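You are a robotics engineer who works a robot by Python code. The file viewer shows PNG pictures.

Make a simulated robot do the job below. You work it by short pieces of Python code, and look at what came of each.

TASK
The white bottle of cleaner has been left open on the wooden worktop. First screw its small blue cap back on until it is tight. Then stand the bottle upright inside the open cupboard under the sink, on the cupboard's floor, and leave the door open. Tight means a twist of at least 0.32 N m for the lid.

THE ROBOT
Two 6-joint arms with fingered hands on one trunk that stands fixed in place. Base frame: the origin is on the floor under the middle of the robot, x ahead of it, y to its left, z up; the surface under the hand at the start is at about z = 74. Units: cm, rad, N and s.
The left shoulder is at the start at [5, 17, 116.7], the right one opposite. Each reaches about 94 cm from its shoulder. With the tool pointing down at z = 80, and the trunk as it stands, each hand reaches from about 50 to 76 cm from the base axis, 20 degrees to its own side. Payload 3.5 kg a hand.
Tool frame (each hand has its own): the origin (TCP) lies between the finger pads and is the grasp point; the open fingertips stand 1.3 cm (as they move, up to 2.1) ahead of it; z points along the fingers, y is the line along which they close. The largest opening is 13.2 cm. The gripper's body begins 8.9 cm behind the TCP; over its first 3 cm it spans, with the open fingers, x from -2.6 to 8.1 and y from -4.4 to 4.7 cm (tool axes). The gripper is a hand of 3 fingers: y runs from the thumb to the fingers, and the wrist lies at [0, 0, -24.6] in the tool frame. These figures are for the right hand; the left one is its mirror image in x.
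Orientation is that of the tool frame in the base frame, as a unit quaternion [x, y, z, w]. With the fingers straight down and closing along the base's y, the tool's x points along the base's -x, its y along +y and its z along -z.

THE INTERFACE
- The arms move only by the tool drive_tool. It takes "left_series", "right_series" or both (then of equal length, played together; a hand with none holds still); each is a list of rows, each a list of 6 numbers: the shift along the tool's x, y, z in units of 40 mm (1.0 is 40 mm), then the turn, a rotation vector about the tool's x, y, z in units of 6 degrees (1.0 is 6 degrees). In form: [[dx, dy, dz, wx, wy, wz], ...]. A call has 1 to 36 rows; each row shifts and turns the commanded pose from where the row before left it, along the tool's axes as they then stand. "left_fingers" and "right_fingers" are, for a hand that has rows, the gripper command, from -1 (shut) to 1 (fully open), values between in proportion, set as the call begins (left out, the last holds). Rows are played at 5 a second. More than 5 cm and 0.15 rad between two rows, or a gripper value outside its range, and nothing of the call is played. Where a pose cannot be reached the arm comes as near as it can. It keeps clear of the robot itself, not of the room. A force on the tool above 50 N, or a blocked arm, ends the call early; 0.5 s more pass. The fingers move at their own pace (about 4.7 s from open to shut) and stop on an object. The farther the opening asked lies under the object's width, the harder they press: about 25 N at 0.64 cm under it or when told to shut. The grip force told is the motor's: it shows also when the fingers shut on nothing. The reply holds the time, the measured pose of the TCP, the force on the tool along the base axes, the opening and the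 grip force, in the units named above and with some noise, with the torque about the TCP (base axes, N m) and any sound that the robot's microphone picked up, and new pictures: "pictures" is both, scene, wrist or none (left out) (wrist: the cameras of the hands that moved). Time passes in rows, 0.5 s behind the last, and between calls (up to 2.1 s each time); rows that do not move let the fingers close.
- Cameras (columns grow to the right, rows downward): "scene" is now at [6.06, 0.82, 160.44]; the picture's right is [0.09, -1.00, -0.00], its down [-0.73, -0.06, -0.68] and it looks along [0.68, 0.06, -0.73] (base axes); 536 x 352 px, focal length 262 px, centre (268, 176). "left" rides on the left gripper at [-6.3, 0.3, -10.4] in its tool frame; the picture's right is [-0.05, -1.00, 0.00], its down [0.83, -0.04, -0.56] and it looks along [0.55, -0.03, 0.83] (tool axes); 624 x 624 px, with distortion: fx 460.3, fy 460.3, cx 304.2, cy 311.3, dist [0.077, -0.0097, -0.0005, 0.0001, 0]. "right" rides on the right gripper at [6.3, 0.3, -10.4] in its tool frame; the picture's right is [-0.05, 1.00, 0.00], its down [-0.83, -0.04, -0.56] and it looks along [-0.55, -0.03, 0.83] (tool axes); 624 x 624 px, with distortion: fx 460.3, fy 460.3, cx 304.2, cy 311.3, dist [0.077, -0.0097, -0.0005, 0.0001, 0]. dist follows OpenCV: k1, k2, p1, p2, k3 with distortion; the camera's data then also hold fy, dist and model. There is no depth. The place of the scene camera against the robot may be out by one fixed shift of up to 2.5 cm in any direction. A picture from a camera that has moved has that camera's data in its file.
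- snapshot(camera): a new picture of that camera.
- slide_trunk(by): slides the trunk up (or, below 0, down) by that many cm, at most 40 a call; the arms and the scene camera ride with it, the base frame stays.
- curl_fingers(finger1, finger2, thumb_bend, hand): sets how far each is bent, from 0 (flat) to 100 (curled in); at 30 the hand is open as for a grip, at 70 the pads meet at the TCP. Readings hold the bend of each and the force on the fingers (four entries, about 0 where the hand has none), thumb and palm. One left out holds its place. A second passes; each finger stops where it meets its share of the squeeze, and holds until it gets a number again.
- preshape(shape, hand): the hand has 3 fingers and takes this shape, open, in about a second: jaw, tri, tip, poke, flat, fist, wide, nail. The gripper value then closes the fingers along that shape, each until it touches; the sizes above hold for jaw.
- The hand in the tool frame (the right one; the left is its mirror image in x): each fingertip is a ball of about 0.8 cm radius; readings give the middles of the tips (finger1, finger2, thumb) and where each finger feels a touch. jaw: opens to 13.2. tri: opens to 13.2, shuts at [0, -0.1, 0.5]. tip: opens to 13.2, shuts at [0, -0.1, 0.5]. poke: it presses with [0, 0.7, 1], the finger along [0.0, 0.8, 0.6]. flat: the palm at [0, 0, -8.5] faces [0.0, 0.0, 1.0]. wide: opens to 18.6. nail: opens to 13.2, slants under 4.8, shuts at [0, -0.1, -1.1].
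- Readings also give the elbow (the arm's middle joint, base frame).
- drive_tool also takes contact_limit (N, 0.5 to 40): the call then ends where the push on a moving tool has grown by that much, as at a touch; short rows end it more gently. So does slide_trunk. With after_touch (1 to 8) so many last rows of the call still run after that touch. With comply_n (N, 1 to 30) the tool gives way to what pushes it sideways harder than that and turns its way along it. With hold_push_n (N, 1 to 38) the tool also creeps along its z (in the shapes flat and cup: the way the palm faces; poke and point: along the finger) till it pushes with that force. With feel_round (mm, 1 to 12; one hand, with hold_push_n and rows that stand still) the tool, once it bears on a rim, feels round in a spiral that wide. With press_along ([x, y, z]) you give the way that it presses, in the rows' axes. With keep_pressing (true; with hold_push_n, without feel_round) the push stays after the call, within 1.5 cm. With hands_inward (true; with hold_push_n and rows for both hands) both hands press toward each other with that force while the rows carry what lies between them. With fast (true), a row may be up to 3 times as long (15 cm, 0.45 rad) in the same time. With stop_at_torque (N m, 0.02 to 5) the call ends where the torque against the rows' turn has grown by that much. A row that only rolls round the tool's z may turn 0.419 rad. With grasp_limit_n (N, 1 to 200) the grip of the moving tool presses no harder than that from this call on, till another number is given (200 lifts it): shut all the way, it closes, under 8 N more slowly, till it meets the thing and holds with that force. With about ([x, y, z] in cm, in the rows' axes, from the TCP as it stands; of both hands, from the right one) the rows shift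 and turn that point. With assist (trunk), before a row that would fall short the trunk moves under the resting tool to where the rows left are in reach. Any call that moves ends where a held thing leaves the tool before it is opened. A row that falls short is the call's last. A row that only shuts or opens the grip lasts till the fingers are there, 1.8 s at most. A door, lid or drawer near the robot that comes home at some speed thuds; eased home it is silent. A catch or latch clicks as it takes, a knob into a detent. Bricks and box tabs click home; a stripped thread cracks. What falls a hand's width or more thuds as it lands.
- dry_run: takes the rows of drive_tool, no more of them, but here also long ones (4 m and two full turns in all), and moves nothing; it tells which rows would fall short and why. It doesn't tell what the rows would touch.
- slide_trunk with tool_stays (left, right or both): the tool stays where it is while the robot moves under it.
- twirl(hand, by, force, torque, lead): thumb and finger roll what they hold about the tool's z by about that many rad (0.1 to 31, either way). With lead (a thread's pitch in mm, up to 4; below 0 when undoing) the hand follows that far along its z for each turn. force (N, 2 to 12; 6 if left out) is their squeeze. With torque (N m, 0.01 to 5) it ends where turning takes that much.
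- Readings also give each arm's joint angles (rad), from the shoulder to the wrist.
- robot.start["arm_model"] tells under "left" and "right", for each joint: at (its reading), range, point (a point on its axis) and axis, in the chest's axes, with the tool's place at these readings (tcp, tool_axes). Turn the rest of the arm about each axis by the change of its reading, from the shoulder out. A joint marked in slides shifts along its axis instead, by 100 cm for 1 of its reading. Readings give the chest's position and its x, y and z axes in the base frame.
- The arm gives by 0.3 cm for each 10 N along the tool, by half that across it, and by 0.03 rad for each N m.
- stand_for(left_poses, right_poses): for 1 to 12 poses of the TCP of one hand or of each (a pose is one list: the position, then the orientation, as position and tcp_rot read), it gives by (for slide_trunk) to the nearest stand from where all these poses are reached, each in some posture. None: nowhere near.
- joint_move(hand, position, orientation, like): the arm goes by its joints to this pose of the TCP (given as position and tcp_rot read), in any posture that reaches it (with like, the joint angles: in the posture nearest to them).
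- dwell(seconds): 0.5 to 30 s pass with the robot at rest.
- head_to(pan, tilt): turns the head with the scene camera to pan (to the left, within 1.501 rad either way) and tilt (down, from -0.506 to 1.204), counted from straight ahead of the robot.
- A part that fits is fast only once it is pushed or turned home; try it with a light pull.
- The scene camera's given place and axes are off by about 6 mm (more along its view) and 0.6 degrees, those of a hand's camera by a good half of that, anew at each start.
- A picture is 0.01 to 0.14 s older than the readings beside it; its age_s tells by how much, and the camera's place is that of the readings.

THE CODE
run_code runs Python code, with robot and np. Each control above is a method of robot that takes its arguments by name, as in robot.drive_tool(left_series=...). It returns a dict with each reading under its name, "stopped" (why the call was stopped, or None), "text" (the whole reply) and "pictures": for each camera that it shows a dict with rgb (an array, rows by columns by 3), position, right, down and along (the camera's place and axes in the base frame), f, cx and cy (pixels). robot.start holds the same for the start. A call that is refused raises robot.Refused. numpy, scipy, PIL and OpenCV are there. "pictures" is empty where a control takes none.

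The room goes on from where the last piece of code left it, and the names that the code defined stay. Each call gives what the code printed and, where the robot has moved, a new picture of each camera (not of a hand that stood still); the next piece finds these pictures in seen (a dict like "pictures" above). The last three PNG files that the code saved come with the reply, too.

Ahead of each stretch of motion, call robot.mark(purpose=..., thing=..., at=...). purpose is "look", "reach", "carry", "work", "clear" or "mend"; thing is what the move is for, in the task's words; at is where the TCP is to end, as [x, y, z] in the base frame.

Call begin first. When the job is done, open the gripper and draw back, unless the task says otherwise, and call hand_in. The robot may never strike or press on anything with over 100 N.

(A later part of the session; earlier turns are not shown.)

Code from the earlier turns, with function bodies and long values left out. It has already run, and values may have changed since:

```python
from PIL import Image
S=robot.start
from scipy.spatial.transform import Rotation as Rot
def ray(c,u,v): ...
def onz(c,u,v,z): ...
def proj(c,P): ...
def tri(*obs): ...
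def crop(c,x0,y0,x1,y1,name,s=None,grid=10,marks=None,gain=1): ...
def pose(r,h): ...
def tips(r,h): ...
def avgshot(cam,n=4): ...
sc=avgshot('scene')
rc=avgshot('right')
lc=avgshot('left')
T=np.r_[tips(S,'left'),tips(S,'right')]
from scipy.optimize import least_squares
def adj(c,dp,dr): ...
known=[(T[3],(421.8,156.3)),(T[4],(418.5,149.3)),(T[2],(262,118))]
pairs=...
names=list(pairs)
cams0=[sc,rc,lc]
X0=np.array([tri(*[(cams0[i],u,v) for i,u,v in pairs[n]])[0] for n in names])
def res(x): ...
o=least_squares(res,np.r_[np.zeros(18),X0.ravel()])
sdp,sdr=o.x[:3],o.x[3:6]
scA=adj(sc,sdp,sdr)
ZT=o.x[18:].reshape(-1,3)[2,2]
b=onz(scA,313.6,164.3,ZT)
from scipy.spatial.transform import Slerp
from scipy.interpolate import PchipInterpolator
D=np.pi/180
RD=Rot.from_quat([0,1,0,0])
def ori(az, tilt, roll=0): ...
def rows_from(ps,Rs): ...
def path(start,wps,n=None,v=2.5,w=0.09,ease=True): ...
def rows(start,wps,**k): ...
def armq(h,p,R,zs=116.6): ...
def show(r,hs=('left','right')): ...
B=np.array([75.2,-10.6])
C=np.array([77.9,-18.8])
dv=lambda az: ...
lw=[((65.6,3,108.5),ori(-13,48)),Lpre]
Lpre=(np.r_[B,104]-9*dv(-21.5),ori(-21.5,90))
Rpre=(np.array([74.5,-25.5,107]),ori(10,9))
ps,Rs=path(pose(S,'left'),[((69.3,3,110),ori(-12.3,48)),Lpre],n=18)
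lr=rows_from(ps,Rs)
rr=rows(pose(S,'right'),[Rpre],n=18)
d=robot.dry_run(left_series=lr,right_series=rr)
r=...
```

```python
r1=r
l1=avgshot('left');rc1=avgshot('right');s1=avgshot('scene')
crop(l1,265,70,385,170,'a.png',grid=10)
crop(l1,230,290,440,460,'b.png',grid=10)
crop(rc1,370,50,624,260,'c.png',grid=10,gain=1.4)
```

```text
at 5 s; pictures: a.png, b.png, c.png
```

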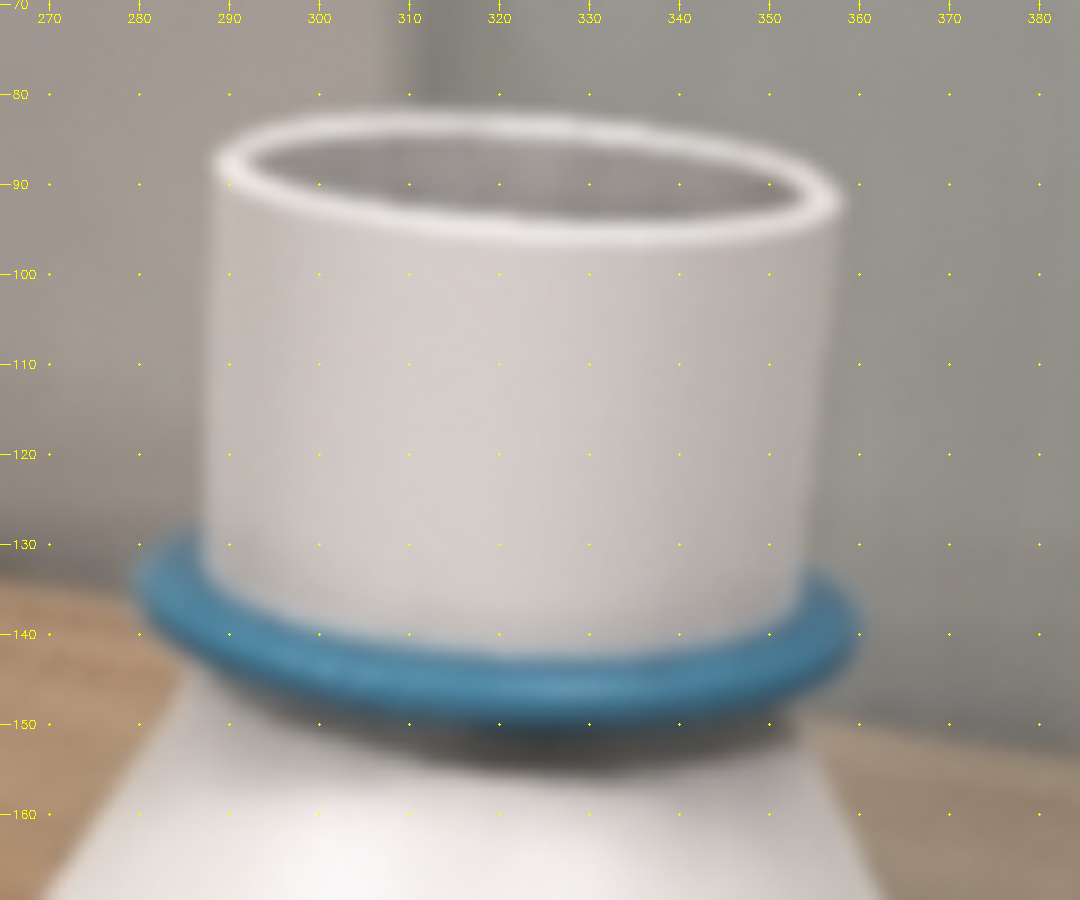

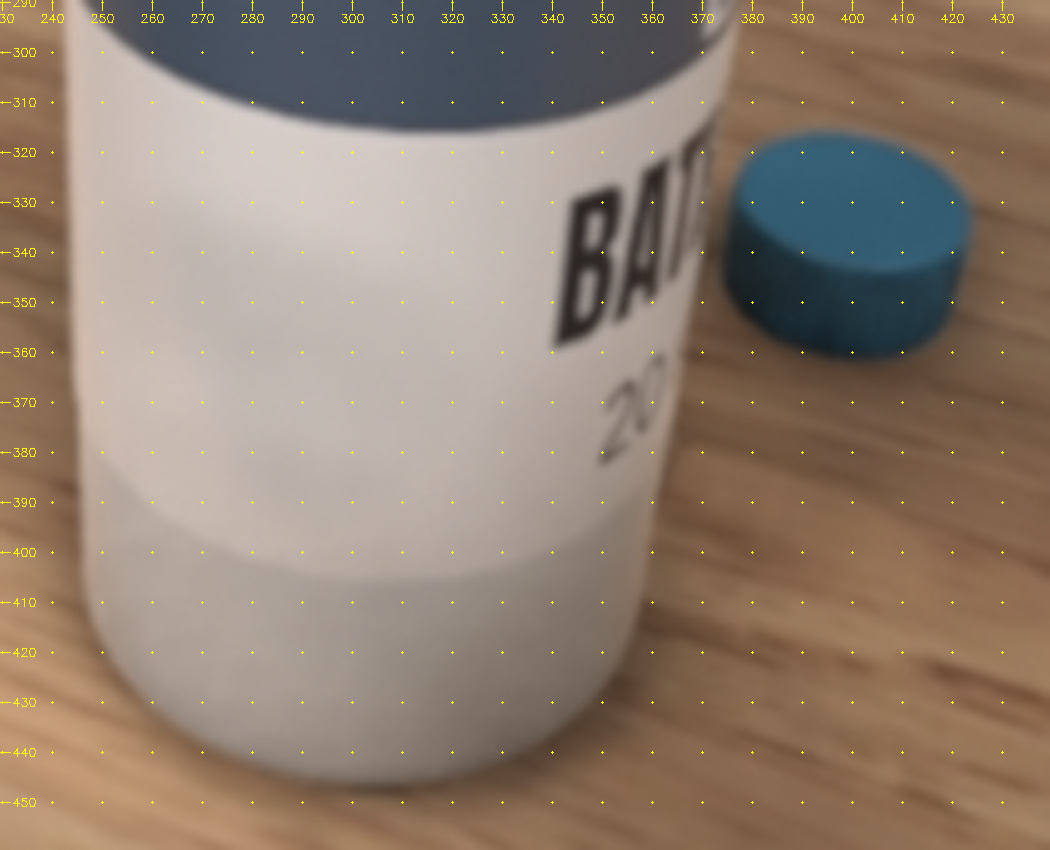

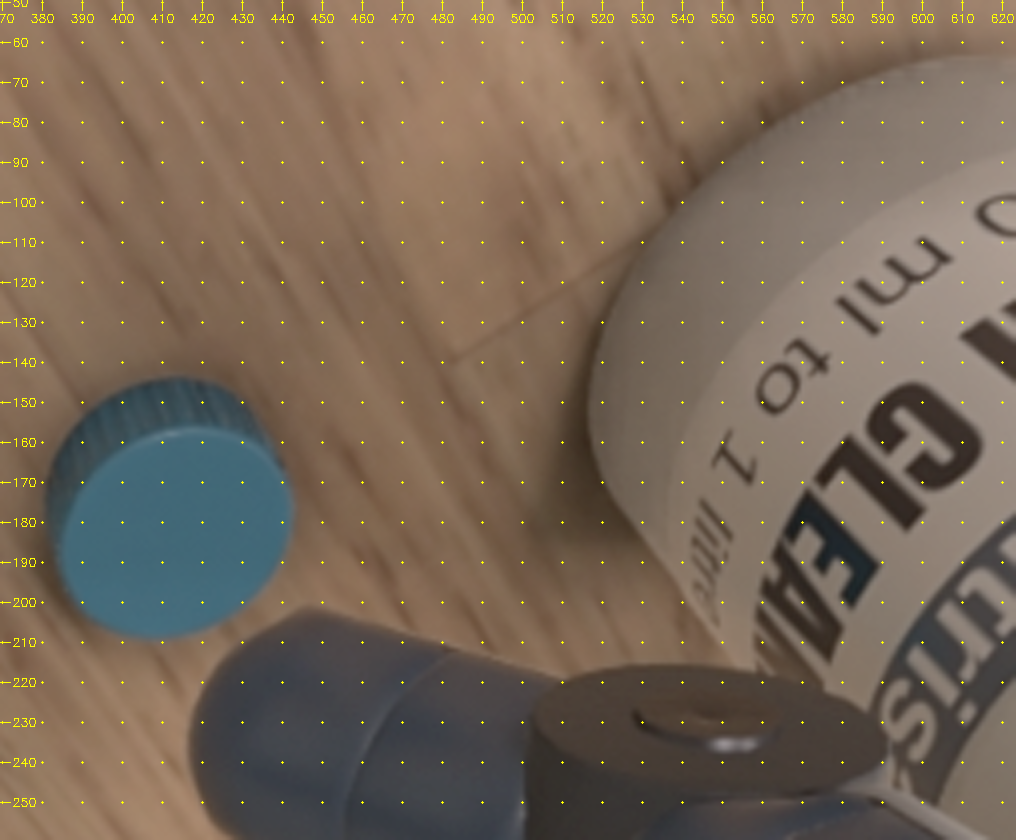

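```python
print(tri((rc1,413,182.7),(l1,400.3,329.7),(rc,525.5,355.8)),tri((rc1,413,182.7),(rc,525.5,355.8)),tri((rc1,413,182.7),(l1,400.3,329.7)))
def circ(c,pts,z):
    P=np.array([onz(c,u,v,z)[:2] for u,v in pts])
    s=np.linalg.lstsq(np.c_[2*P,np.ones(len(P))],(P**2).sum(1),rcond=None)[0]
    return np.r_[s[:2],np.sqrt(s[2]+s[:2]@s[:2])]
capR=[(383,187),(390,170),(402,159.5),(418,156),(435,162),(443,177),(437,196),(425,205),(408,209.3),(390,202.5)]
capL=[(376.8,327),(383,319),(395,315.8),(412,319.5),(423.8,333),(418,341),(405,344),(388,340)]
for z in (92.6,93,93.4):print(z,circ(rc1,capR,z),circ(l1,capL,z))
for z in (91,91.3,91.6):print('capbot',z,circ(rc1,[(380.5,175),(386,158),(398,147.5),(413,143.7),(428,147.5),(436,155)],z),circ(l1,[(374.5,345),(380,354.5),(390,359.7),(402,361.5),(414,359),(420,352)],z))
for z in (91,91.4,91.8):print('base',z,circ(rc1,[(516.5,150),(521,127),(537,103),(560,82),(590,67),(615,63)],z),circ(l1,[(247,410),(255,427),(275,441.5),(303,446.5),(330,441.5),(350,428),(358,410)],z))
for z in (93.5,94,94.5):print('label',z,circ(rc1,[(536.5,172),(543,148),(560,123),(585,102),(620,87.5)],z),circ(l1,[(247,378),(260,392),(280,401.5),(308,405.5),(335,402),(355,391)],z))
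neck=[(288.5,87.5),(300,82.8),(320,82),(340,84.2),(358,91.7),(348,95.8),(330,97),(310,95.3),(295,92)]
for z in(107.4,107.6,107.8,108):print('neck',z,circ(l1,neck,z))
print('edge',onz(l1,60,436,91.4),onz(l1,515,622,91.4))
for u,v in [(323,89.4),(319.5,136),(315,232)]:
    o_,d_=ray(l1,u,v);print(o_+d_*(75.2-o_[0])/d_[0])
```

```text
(array([ 77.93, -18.75,  92.88]), [0.05, 0.01, 0.04]) (array([ 77.82, -18.83,  93.05]), [0.03, 0.03]) (array([ 77.96, -18.77,  92.83]), [0.02, 0.02])
92.6 [ 78.13 -18.69   1.61] [ 78.3  -19.     1.57]
93 [ 77.93 -18.82   1.58] [ 77.83 -18.64   1.54]
93.4 [ 77.74 -18.95   1.56] [ 77.37 -18.28   1.5 ]
capbot 91 [ 78.18 -18.62   1.65] [ 78.38 -19.09   1.56]
capbot 91.3 [ 78.05 -18.71   1.63] [ 78.06 -18.85   1.53]
capbot 91.6 [ 77.91 -18.8    1.61] [ 77.74 -18.6    1.51]
base 91 [ 75.02 -10.11   3.23] [ 75.51 -10.94   3.27]
base 91.4 [ 74.88 -10.37   3.18] [ 75.14 -10.78   3.2 ]
base 91.8 [ 74.75 -10.62   3.13] [ 74.78 -10.62   3.13]
label 93.5 [ 75.06 -10.1    3.02] [ 76.2  -11.24   3.54]
label 94 [ 74.87 -10.46   2.96] [ 75.65 -11.     3.43]
label 94.5 [ 74.69 -10.81   2.89] [ 75.11 -10.76   3.33]
neck 107.4 [ 77.03 -11.6    1.65]
neck 107.6 [ 75.77 -11.05   1.55]
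neck 107.8 [ 74.5  -10.49   1.44]
neck 108 [73.24 -9.93  1.33]
edge [76.85  1.66 91.4 ] [ 62.2 -14.3  91.4]
[ 75.2  -10.78 107.67]
[ 75.2  -10.76 106.03]
[ 75.2  -10.87 101.93]
at 5 s; pictures: none, as the robot has not moved
```

```python
B=np.array([74.95,-10.68]);C=np.array([77.92,-18.77]);ZT=91.45
RL=ori(-21.5,90)
Lg=np.r_[B,99]-0.3*dv(-21.5)
robot.mark(purpose='reach',thing='white bottle of cleaner',at=Lg.tolist())
lr=rows(pose(r1,'left'),[(Lg-3*dv(-21.5)+[0,0,1.0],RL),(Lg,RL)],n=8)
r=robot.drive_tool(left_series=lr,left_fingers=0.4);show(r,['left'])
if r['stopped'] is None and np.linalg.norm(r['left_force'])<3:
    r=robot.drive_tool(left_series=[[0]*6]*2,left_fingers=-1,grasp_limit_n=25);show(r,['left'])
r2=r
```

```text
t 7.3 stopped None chest [0.0, 0.03, 116.52]
left_position: [74.58, -10.69, 98.95]
left_tcp_rot: [0.133, 0.695, -0.132, 0.694]
left_force: [0.4, -0.9, -0.8]
left_torque: [-0.01, -0.01, 0.0]
left_grip_width: 9.17
left_grip_force: 0.1
left_shape: jaw
left_bend: [42.0, 42.0, 42.0]
left_finger forces: [0.1, 0.0, 0.0, 0.1, 0.0, 0.1]
left_fingertips: [[-1.19, 5.4, 0.5], [1.24, 5.44, 0.46], [0.01, -5.65, 0.48]]
left_joint angles: [-0.377, 1.234, 0.0, 0.112, -0.007, 0.337, 1.576]
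left_elbow: [43.04, 1.9, 102.42]
left joints allow a turn about the tool's z of: [4.538, -1.396]
t 9.5 stopped None chest [0.01, 0.03, 116.52]
left_position: [74.61, -10.71, 98.95]
left_tcp_rot: [0.135, 0.694, -0.134, 0.694]
left_force: [0.9, -0.1, 0.0]
left_mean force: [0.11, 0.04, 0.04]
left_torque: [0.01, 0.0, -0.02]
left_grip_width: 5.57
left_grip_force: 24.9
left_shape: jaw
left_bend: [54.0, 54.0, 52.0]
left_finger forces: [11.1, 11.1, 0.0, 0.0, 22.4, 0.1]
left_fingertips: [[-1.15, 3.43, 0.5], [1.14, 3.36, 0.49], [0.0, -3.9, 0.41]]
left_touch: [[-1.13, 2.92, 0.35], [1.29, 2.93, 0.4], [-0.04, -3.3, 0.47]]
left_joint angles: [-0.377, 1.234, 0.0, 0.113, -0.007, 0.337, 1.576]
left_elbow: [43.25, 1.84, 102.44]
left joints allow a turn about the tool's z of: [4.538, -1.396]
at 10 s; pictures: scene, left
```

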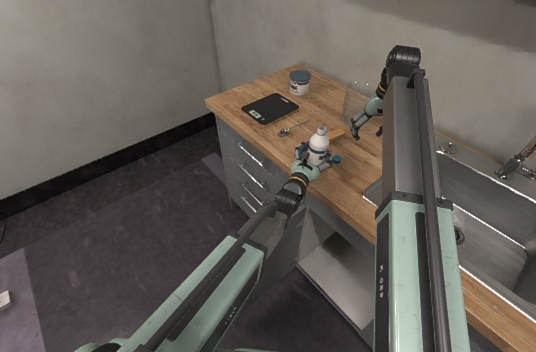

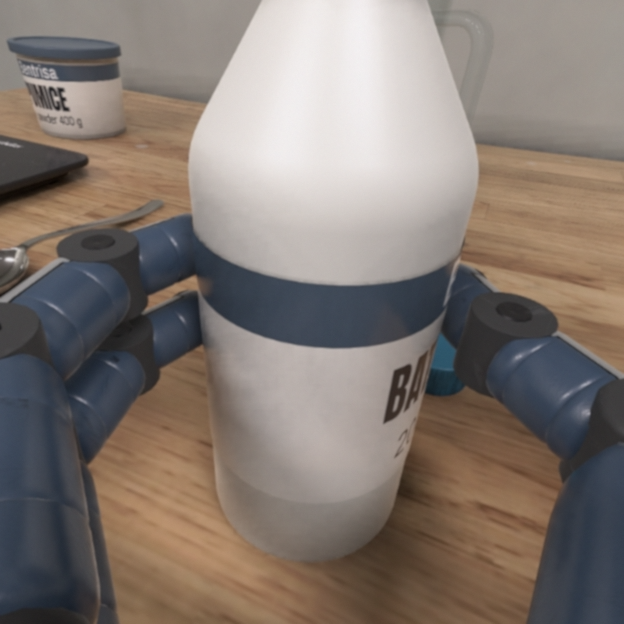

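```python
l2=avgshot('left');rc2=avgshot('right');s2=avgshot('scene')
def ring(c0,rad,ax=(0,0,1),n=60):
    ax=np.array(ax,float);ax/=np.linalg.norm(ax);a=np.cross(ax,[0,1,0]);a/=np.linalg.norm(a);b=np.cross(ax,a)
    t=np.linspace(0,2*np.pi,n,endpoint=False)[:,None]
    return np.array(c0)+rad*(np.cos(t)*a+np.sin(t)*b)
M=np.vstack([ring(np.r_[B,z],3.27,n=120) for z in(91.6,94.3,98.5,101.9)])
crop(l2,150,0,520,600,'a.png',s=2,grid=20,marks=proj(l2,M))
Image.fromarray(np.hstack([rc1['rgb'][40:300,480:],rc2['rgb'][40:300,480:]])).resize((1152,1040),Image.BICUBIC).save('b.png')
Image.fromarray(np.hstack([s1['rgb'][115:185,295:345],s2['rgb'][115:185,295:345]])).resize((1400,980),Image.BICUBIC).save('c.png')
```

```text
at 10 s; pictures: a.png, b.png, c.png
```

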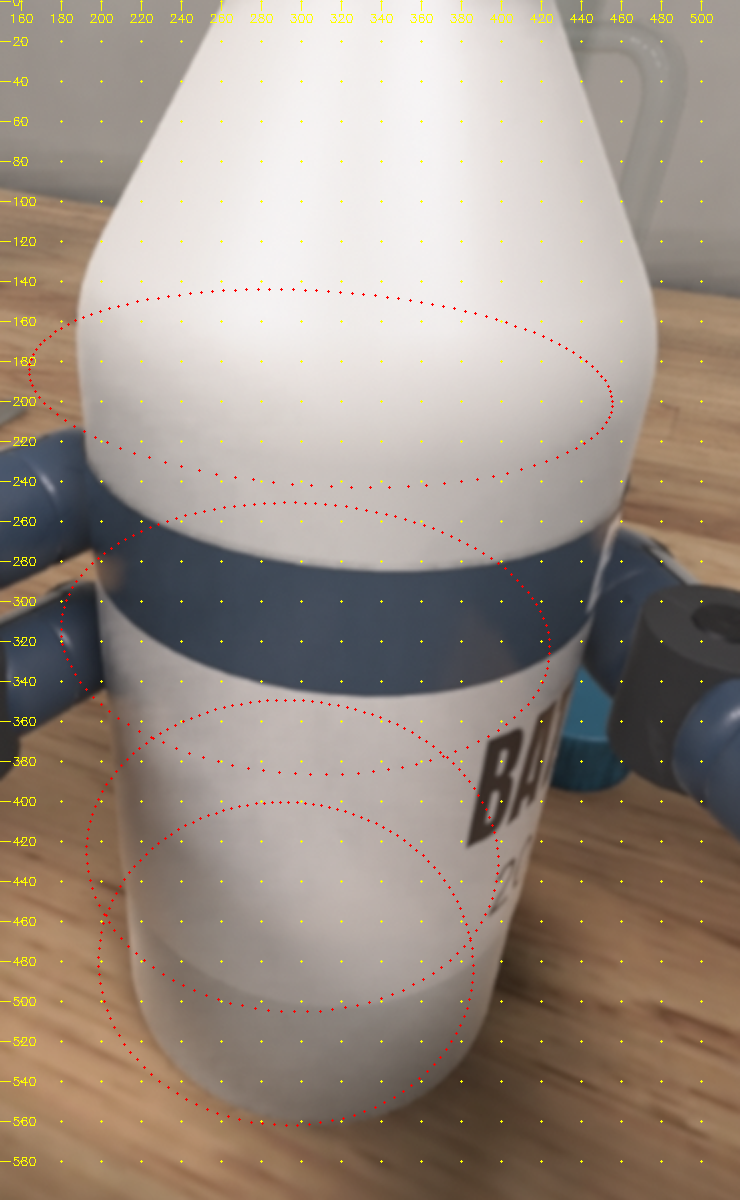

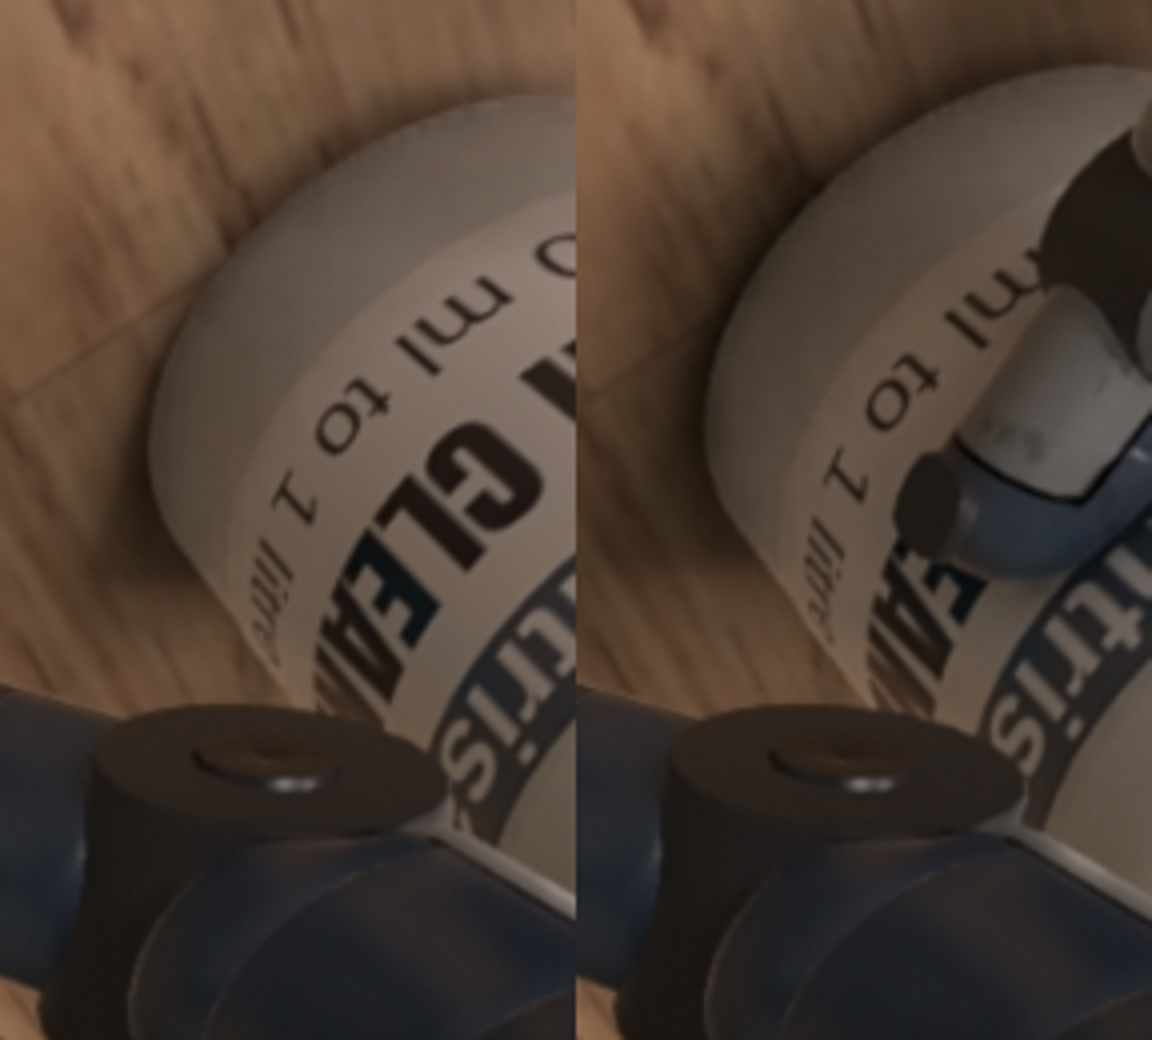

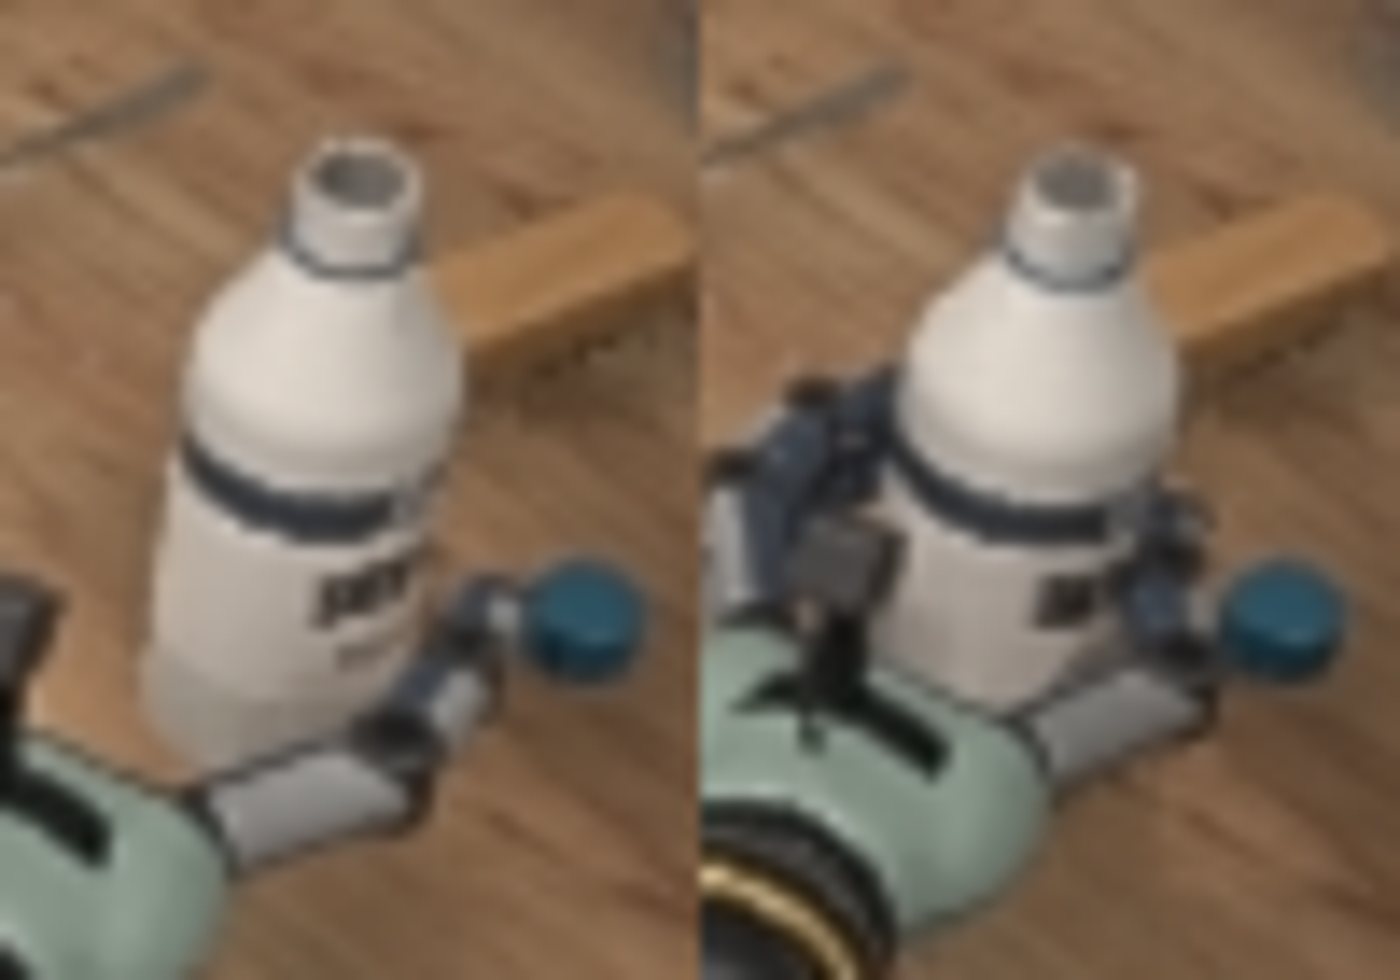

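```python
def toolcam(c,r,h):
    p,R=pose(r,h);c=dict(c);c['position']=R.inv().apply(np.array(c['position'])-p)
    for k in('right','down','along'):c[k]=R.inv().apply(np.array(c[k]))
    return c
def onx(c,u,v,x):
    o,d=ray(c,u,v);return o+d*(x-o[0])/d[0]
tc=toolcam(rc1,r1,'right')
print('R f1 distal',onx(tc,545,233,2.1),'thumb distal',onx(tc,112,302,.95))
tl=toolcam(l2,r2,'left')
print('L f1 distal',onx(tl,98,243,-2.1),'mid',onx(tl,-15,325,-2.1),'thumb',onx(tl,513,313,-.95),onx(tl,655,405,-.95))
print('base now',circ(l2,[(217,490),(230,525),(260,551),(305,562),(345,553),(378,530),(395,500)],91.55))
print('edge',onz(l2,0,590,ZT),onz(l2,50,615,ZT),onz(l1,60,436,ZT),onz(l1,515,622,ZT))
e=np.array([[76.85,1.66,ZT],[62.2,-14.3,ZT]]);E=e[0]+np.linspace(-.3,1.2,60)[:,None]*(e[1]-e[0])
crop(l1,0,380,624,624,'a.png',s=2,grid=20,marks=proj(l1,np.vstack([E,ring([71.2,-10.2,ZT],3.25)])))
```

```text
R f1 distal [ 2.1   5.08 -1.7 ] thumb distal [ 0.95 -4.17 -1.71]
L f1 distal [-2.1   4.43 -1.72] mid [-2.1   4.98 -4.62] thumb [-0.95 -4.39 -1.82] [-0.95 -5.72 -4.49]
base now [ 74.72 -11.05   3.14]
edge [74.17 -1.93 91.45] [73.02 -3.17 91.45] [76.8   1.65 91.45] [ 62.19 -14.27  91.45]
at 10 s; pictures: a.png
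```

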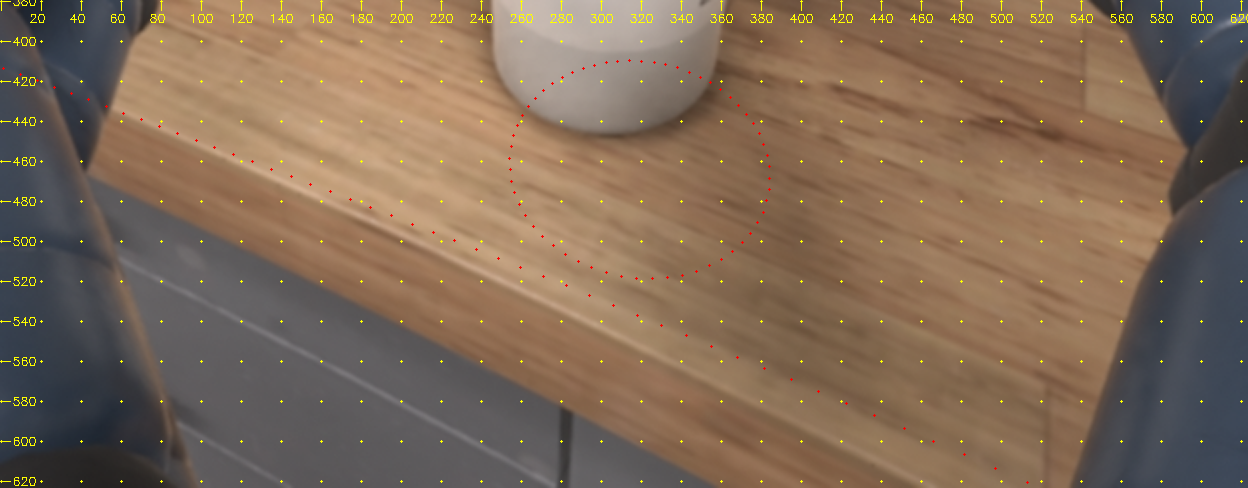

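```python
pl,Rl=pose(r2,'left')
sh=np.array([-3.82,1.15,0])
n=10
u=np.linspace(0,1,n+1);sm=np.clip((u-.1)/.7,0,1);sm=3*sm**2-2*sm**3
lift=np.array([0,.5,.9,1.1,1.1,1.1,1.0,.8,.5,.2,-.02])
ps=pl+sm[:,None]*sh+lift[:,None]*[0,0,1]
lr=rows_from(ps,Rot.concatenate([Rl]*(n+1)))
RC=ori(0,8)
Rh=np.r_[C,96.8]+[-.55,0,0]
rr=rows(pose(r2,'right'),[(Rh,RC)],n=n)
d=robot.dry_run(left_series=lr,right_series=rr);print(d['text'])
if 'every row' in d['text']:
    robot.mark(purpose='reach',thing='small blue cap (the left hand brings the bottle within reach)',at=Rh.tolist())
    r=robot.drive_tool(left_series=lr,right_series=rr,right_fingers=-0.27);show(r);r3=r
    rc3=avgshot('right');l3=avgshot('left')
    crop(rc3,100,130,520,400,'a.png',s=3,grid=10,marks=proj(rc3,np.vstack([tips(r3,'right'),ring(np.r_[C,92.92],1.57)])),gain=1.5)
```

```text
every row is in reach
left fingertips at the last pose, as now bent (base frame): [[72.6, -6.6, 100.2], [72.6, -6.6, 97.8], [69.8, -13.3, 99.0]]
right fingertips at the last pose, as now bent (base frame): [[76.1, -15.2, 96.2], [78.5, -15.2, 96.6], [77.3, -22.3, 96.5]]
t 11.9 stopped None chest [0.02, 0.04, 116.52]
left_position: [70.81, -9.41, 99.01]
left_tcp_rot: [0.135, 0.694, -0.133, 0.694]
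left_force: [0.4, -0.1, -0.5]
left_torque: [0.01, -0.01, 0.02]
left_grip_width: 5.56
left_grip_force: 25.3
left_shape: jaw
left_bend: [54.0, 54.0, 52.0]
left_finger forces: [11.5, 11.5, 0.0, 0.0, 23.0, 0.0]
left_fingertips: [[-1.15, 3.43, 0.5], [1.14, 3.36, 0.49], [0.0, -3.9, 0.41]]
left_touch: [[-1.28, 2.96, 0.43], [1.14, 2.81, 0.44], [-0.01, -3.34, 0.44]]
left_joint angles: [-0.384, 1.208, 0.0, 0.075, 0.012, 0.363, 1.559]
left_elbow: [39.1, 3.08, 102.57]
right_position: [77.34, -18.86, 97.03]
right_tcp_rot: [0.0, 0.998, -0.002, 0.07]
right_force: [0.0, 0.2, 0.3]
right_torque: [-0.01, -0.01, 0.02]
right_grip_width: 4.77
right_grip_force: 0.0
right_shape: jaw
right_bend: [55.0, 55.0, 55.0]
right_finger forces: [0.1, 0.1, 0.1, 0.0, 0.0, 0.1]
right_fingertips: [[1.24, 3.21, 0.46], [-1.16, 3.16, 0.54], [0.0, -3.26, 0.44]]
right_joint angles: [0.026, 1.641, 0.0, 0.271, 0.002, -1.499, -1.597]
right_elbow: [63.88, -18.53, 120.69]
left joints allow a turn about the tool's z of: [4.538, -1.396]
right joints allow a turn about the tool's z of: [4.538, -1.396]
at 12 s; pictures: scene, right, left, a.png
```

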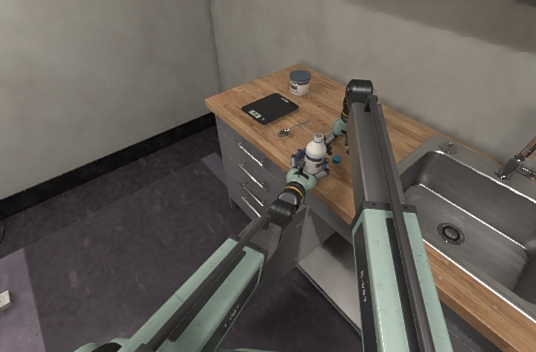

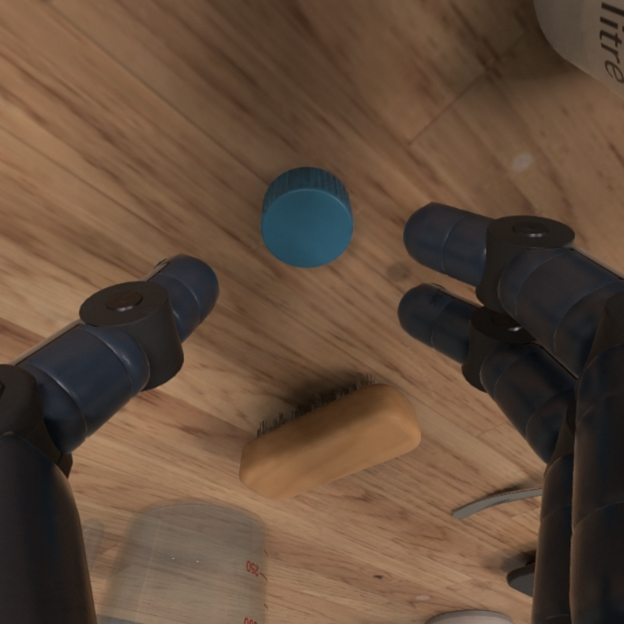

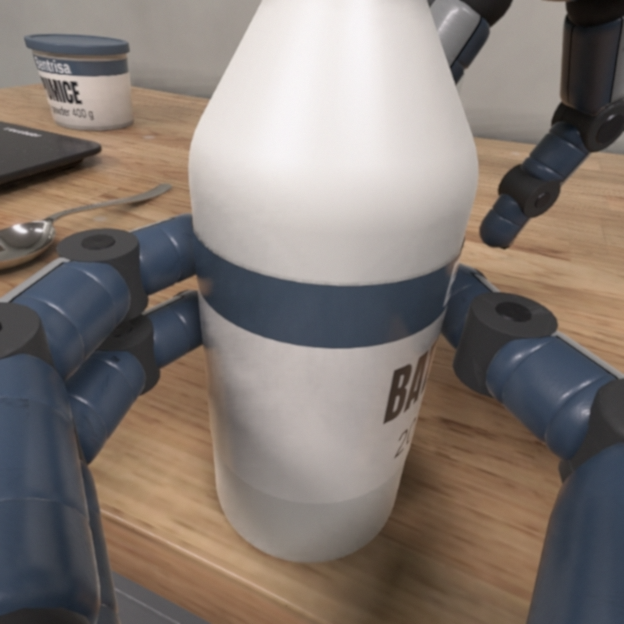

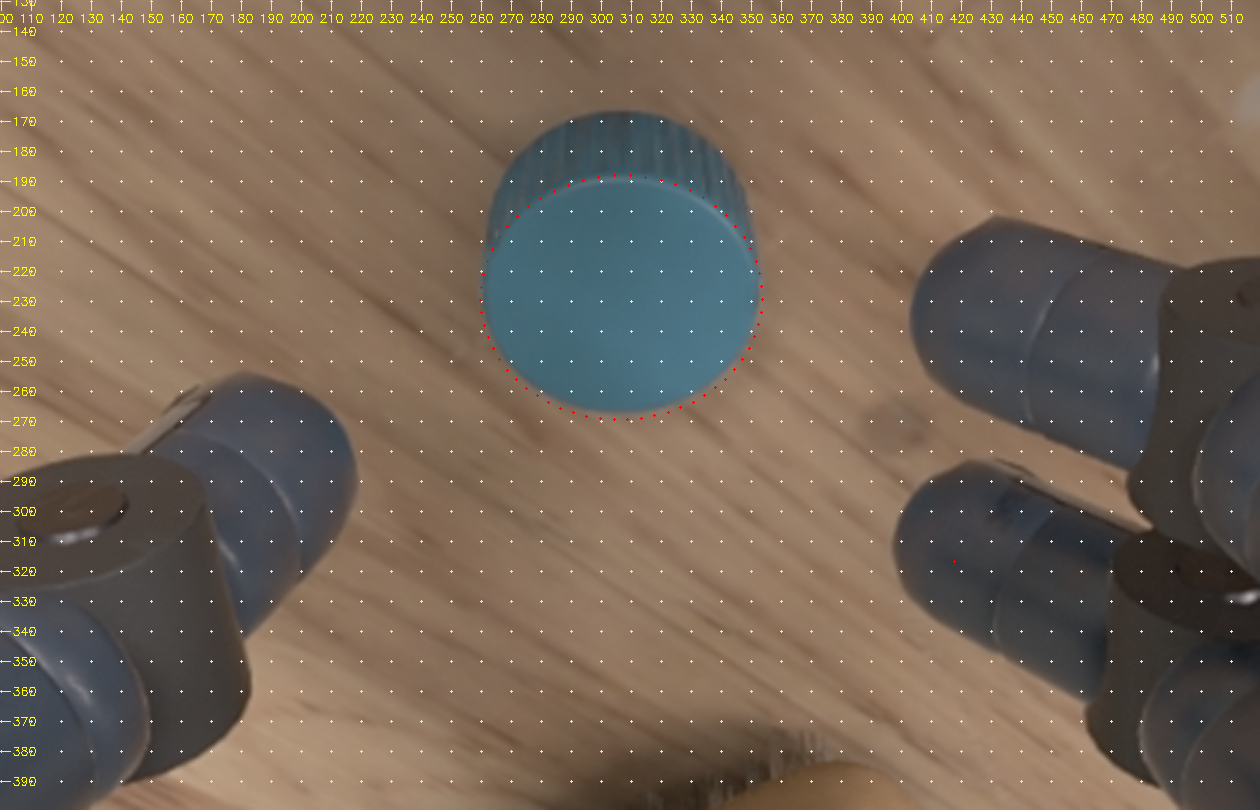

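```python
print(proj(rc3,tips(r3,'right')))
Rg=np.array([77.93,-19.07,92.92])
robot.mark(purpose='reach',thing='small blue cap',at=Rg.tolist())
r=robot.drive_tool(right_series=rows(pose(r3,'right'),[(Rg,RC)],n=7),contact_limit=3);show(r,['right'])
if abs(r['right_position'][2]-92.92)<.35:
    r=robot.drive_tool(right_series=[[0]*6]*2,right_fingers=-1,grasp_limit_n=12);show(r,['right'])
r4=r
```

```text
[[428.63 239.9 ]
 [417.61 316.78]
 [183.26 294.1 ]]
t 14.2 stopped None chest [0.01, 0.04, 116.52]
right_position: [77.85, -19.04, 92.79]
right_tcp_rot: [-0.001, 0.998, -0.001, 0.07]
right_force: [-0.3, 0.3, 0.8]
right_torque: [0.02, 0.01, 0.0]
right_grip_width: 4.77
right_grip_force: 0.1
right_shape: jaw
right_bend: [55.0, 55.0, 55.0]
right_finger forces: [0.0, 0.0, 0.0, 0.0, 0.1, 0.1]
right_fingertips: [[1.24, 3.21, 0.46], [-1.16, 3.16, 0.54], [0.0, -3.26, 0.44]]
right_joint angles: [0.028, 1.58, 0.0, 0.274, 0.003, -1.438, -1.6]
right_elbow: [64.56, -19.0, 117.29]
right joints allow a turn about the tool's z of: [4.538, -1.396]
t 16.4 stopped None chest [0.01, 0.04, 116.52]
right_position: [77.87, -19.05, 92.8]
right_tcp_rot: [-0.001, 0.998, -0.001, 0.07]
right_force: [0.7, 0.0, 0.6]
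right_mean force: [0.05, -0.04, 0.17]
right_torque: [0.0, 0.02, 0.03]
right_grip_width: 2.38
right_grip_force: 9.2
right_shape: jaw
right_bend: [64.0, 62.0, 63.0]
right_finger forces: [3.4, 5.2, 0.0, 0.0, 8.5, 0.1]
right_fingertips: [[1.2, 1.6, 0.51], [-1.23, 2.01, 0.49], [0.02, -2.11, 0.53]]
right_touch: [[0.73, 1.32, 0.5], [-0.92, 1.63, 0.57], [-0.06, -1.33, 0.44]]
right_joint angles: [0.028, 1.58, 0.0, 0.274, 0.003, -1.438, -1.6]
right_elbow: [64.56, -19.0, 117.29]
right joints allow a turn about the tool's z of: [4.538, -1.396]
at 16 s; pictures: scene, right, left
```

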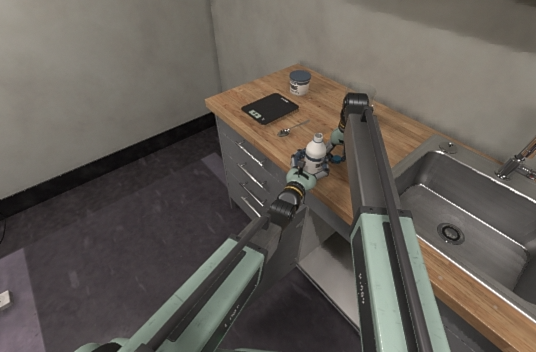

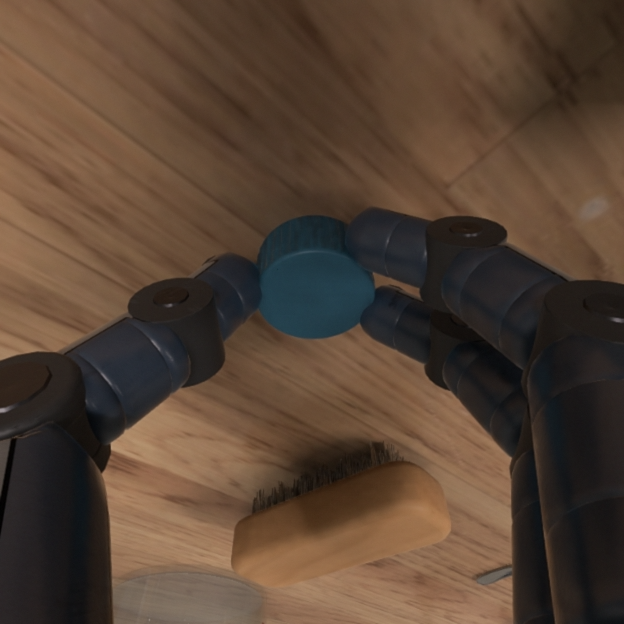

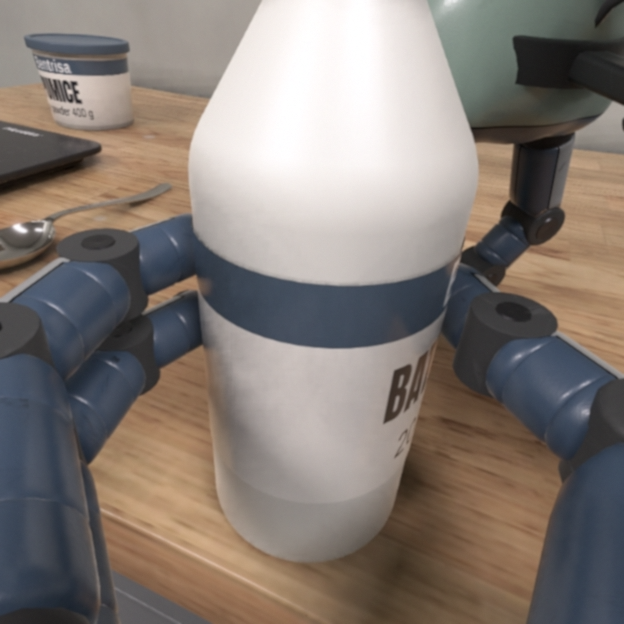

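```python
rc4=avgshot('right')
def cap_from_tips(r):
    P=tips(r,'right')[:,:2];s=np.linalg.solve(np.c_[2*P,np.ones(3)],(P**2).sum(1));return np.r_[s[:2],np.sqrt(s[2]+s[:2]@s[:2])]
cc=cap_from_tips(r4);pr,Rr=pose(r4,'right');print(cc,cc[:2]-pr[:2])
N=np.array([70.92,-9.75])
off=cc[:2]-pr[:2]
Ra=np.r_[N-off,112.3]
rr=rows((pr,Rr),[(pr+[-1.6,0.2,11],RC),(pr+[-3.4,2.8,17.8],RC),(Ra,RC)],n=14)
d=robot.dry_run(right_series=rr);print(d['text'])
if 'every row' in d['text']:
    robot.mark(purpose='carry',thing='small blue cap',at=Ra.tolist())
    r=robot.drive_tool(right_series=rr);show(r);r5=r
    rc5=avgshot('right');s5=avgshot('scene')
    crop(rc4,230,190,410,360,'a.png',s=6,grid=10,gain=1.7)
    crop(rc5,220,120,420,360,'b.png',s=5,grid=10,gain=1.5,marks=proj(rc5,ring(np.r_[N,107.75],1.47)))
    crop(s5,285,90,355,170,'c.png',grid=5)
```

```text
[ 78.26 -19.02   2.17] [0.39 0.03]
every row is in reach
right fingertips at the last pose, as now bent (base frame): [[69.3, -8.1, 111.7], [71.7, -7.7, 112.0], [70.5, -11.9, 111.9]]
t 19.6 stopped None chest [0.0, 0.06, 116.52]
left_position: [70.79, -9.4, 99.01]
left_tcp_rot: [0.134, 0.695, -0.133, 0.694]
left_force: [-0.4, 1.0, -1.2]
left_torque: [0.0, -0.01, -0.06]
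left_grip_width: 5.56
left_grip_force: 24.7
left_shape: jaw
left_bend: [54.0, 54.0, 52.0]
left_finger forces: [11.6, 11.5, 0.1, 0.1, 23.1, 0.0]
left_fingertips: [[-1.15, 3.43, 0.5], [1.14, 3.36, 0.49], [0.0, -3.9, 0.41]]
left_touch: [[-1.28, 2.89, 0.39], [1.2, 2.85, 0.37], [-0.01, -3.26, 0.56]]
left_joint angles: [-0.384, 1.208, 0.0, 0.075, 0.012, 0.361, 1.559]
left_elbow: [39.1, 3.08, 102.57]
right_position: [70.62, -9.87, 112.4]
right_tcp_rot: [-0.001, 0.997, 0.003, 0.072]
right_force: [0.0, -0.6, -0.2]
right_torque: [0.0, 0.01, 0.0]
right_grip_width: 2.37
right_grip_force: 12.0
right_shape: jaw
right_bend: [65.0, 62.0, 63.0]
right_finger forces: [4.3, 6.2, 0.0, 0.0, 10.1, 0.1]
right_fingertips: [[1.2, 1.6, 0.51], [-1.23, 2.01, 0.49], [0.02, -2.11, 0.53]]
right_touch: [[0.83, 1.27, 0.47], [-0.93, 1.64, 0.59], [-0.15, -1.44, 0.43]]
right_joint angles: [-0.112, 1.885, 0.0, 0.236, -0.009, -1.742, -1.463]
right_elbow: [57.58, -11.36, 133.88]
right joints allow a turn about the tool's z of: [4.363, -1.396]
at 20 s; pictures: scene, right, a.png, b.png, c.png
```

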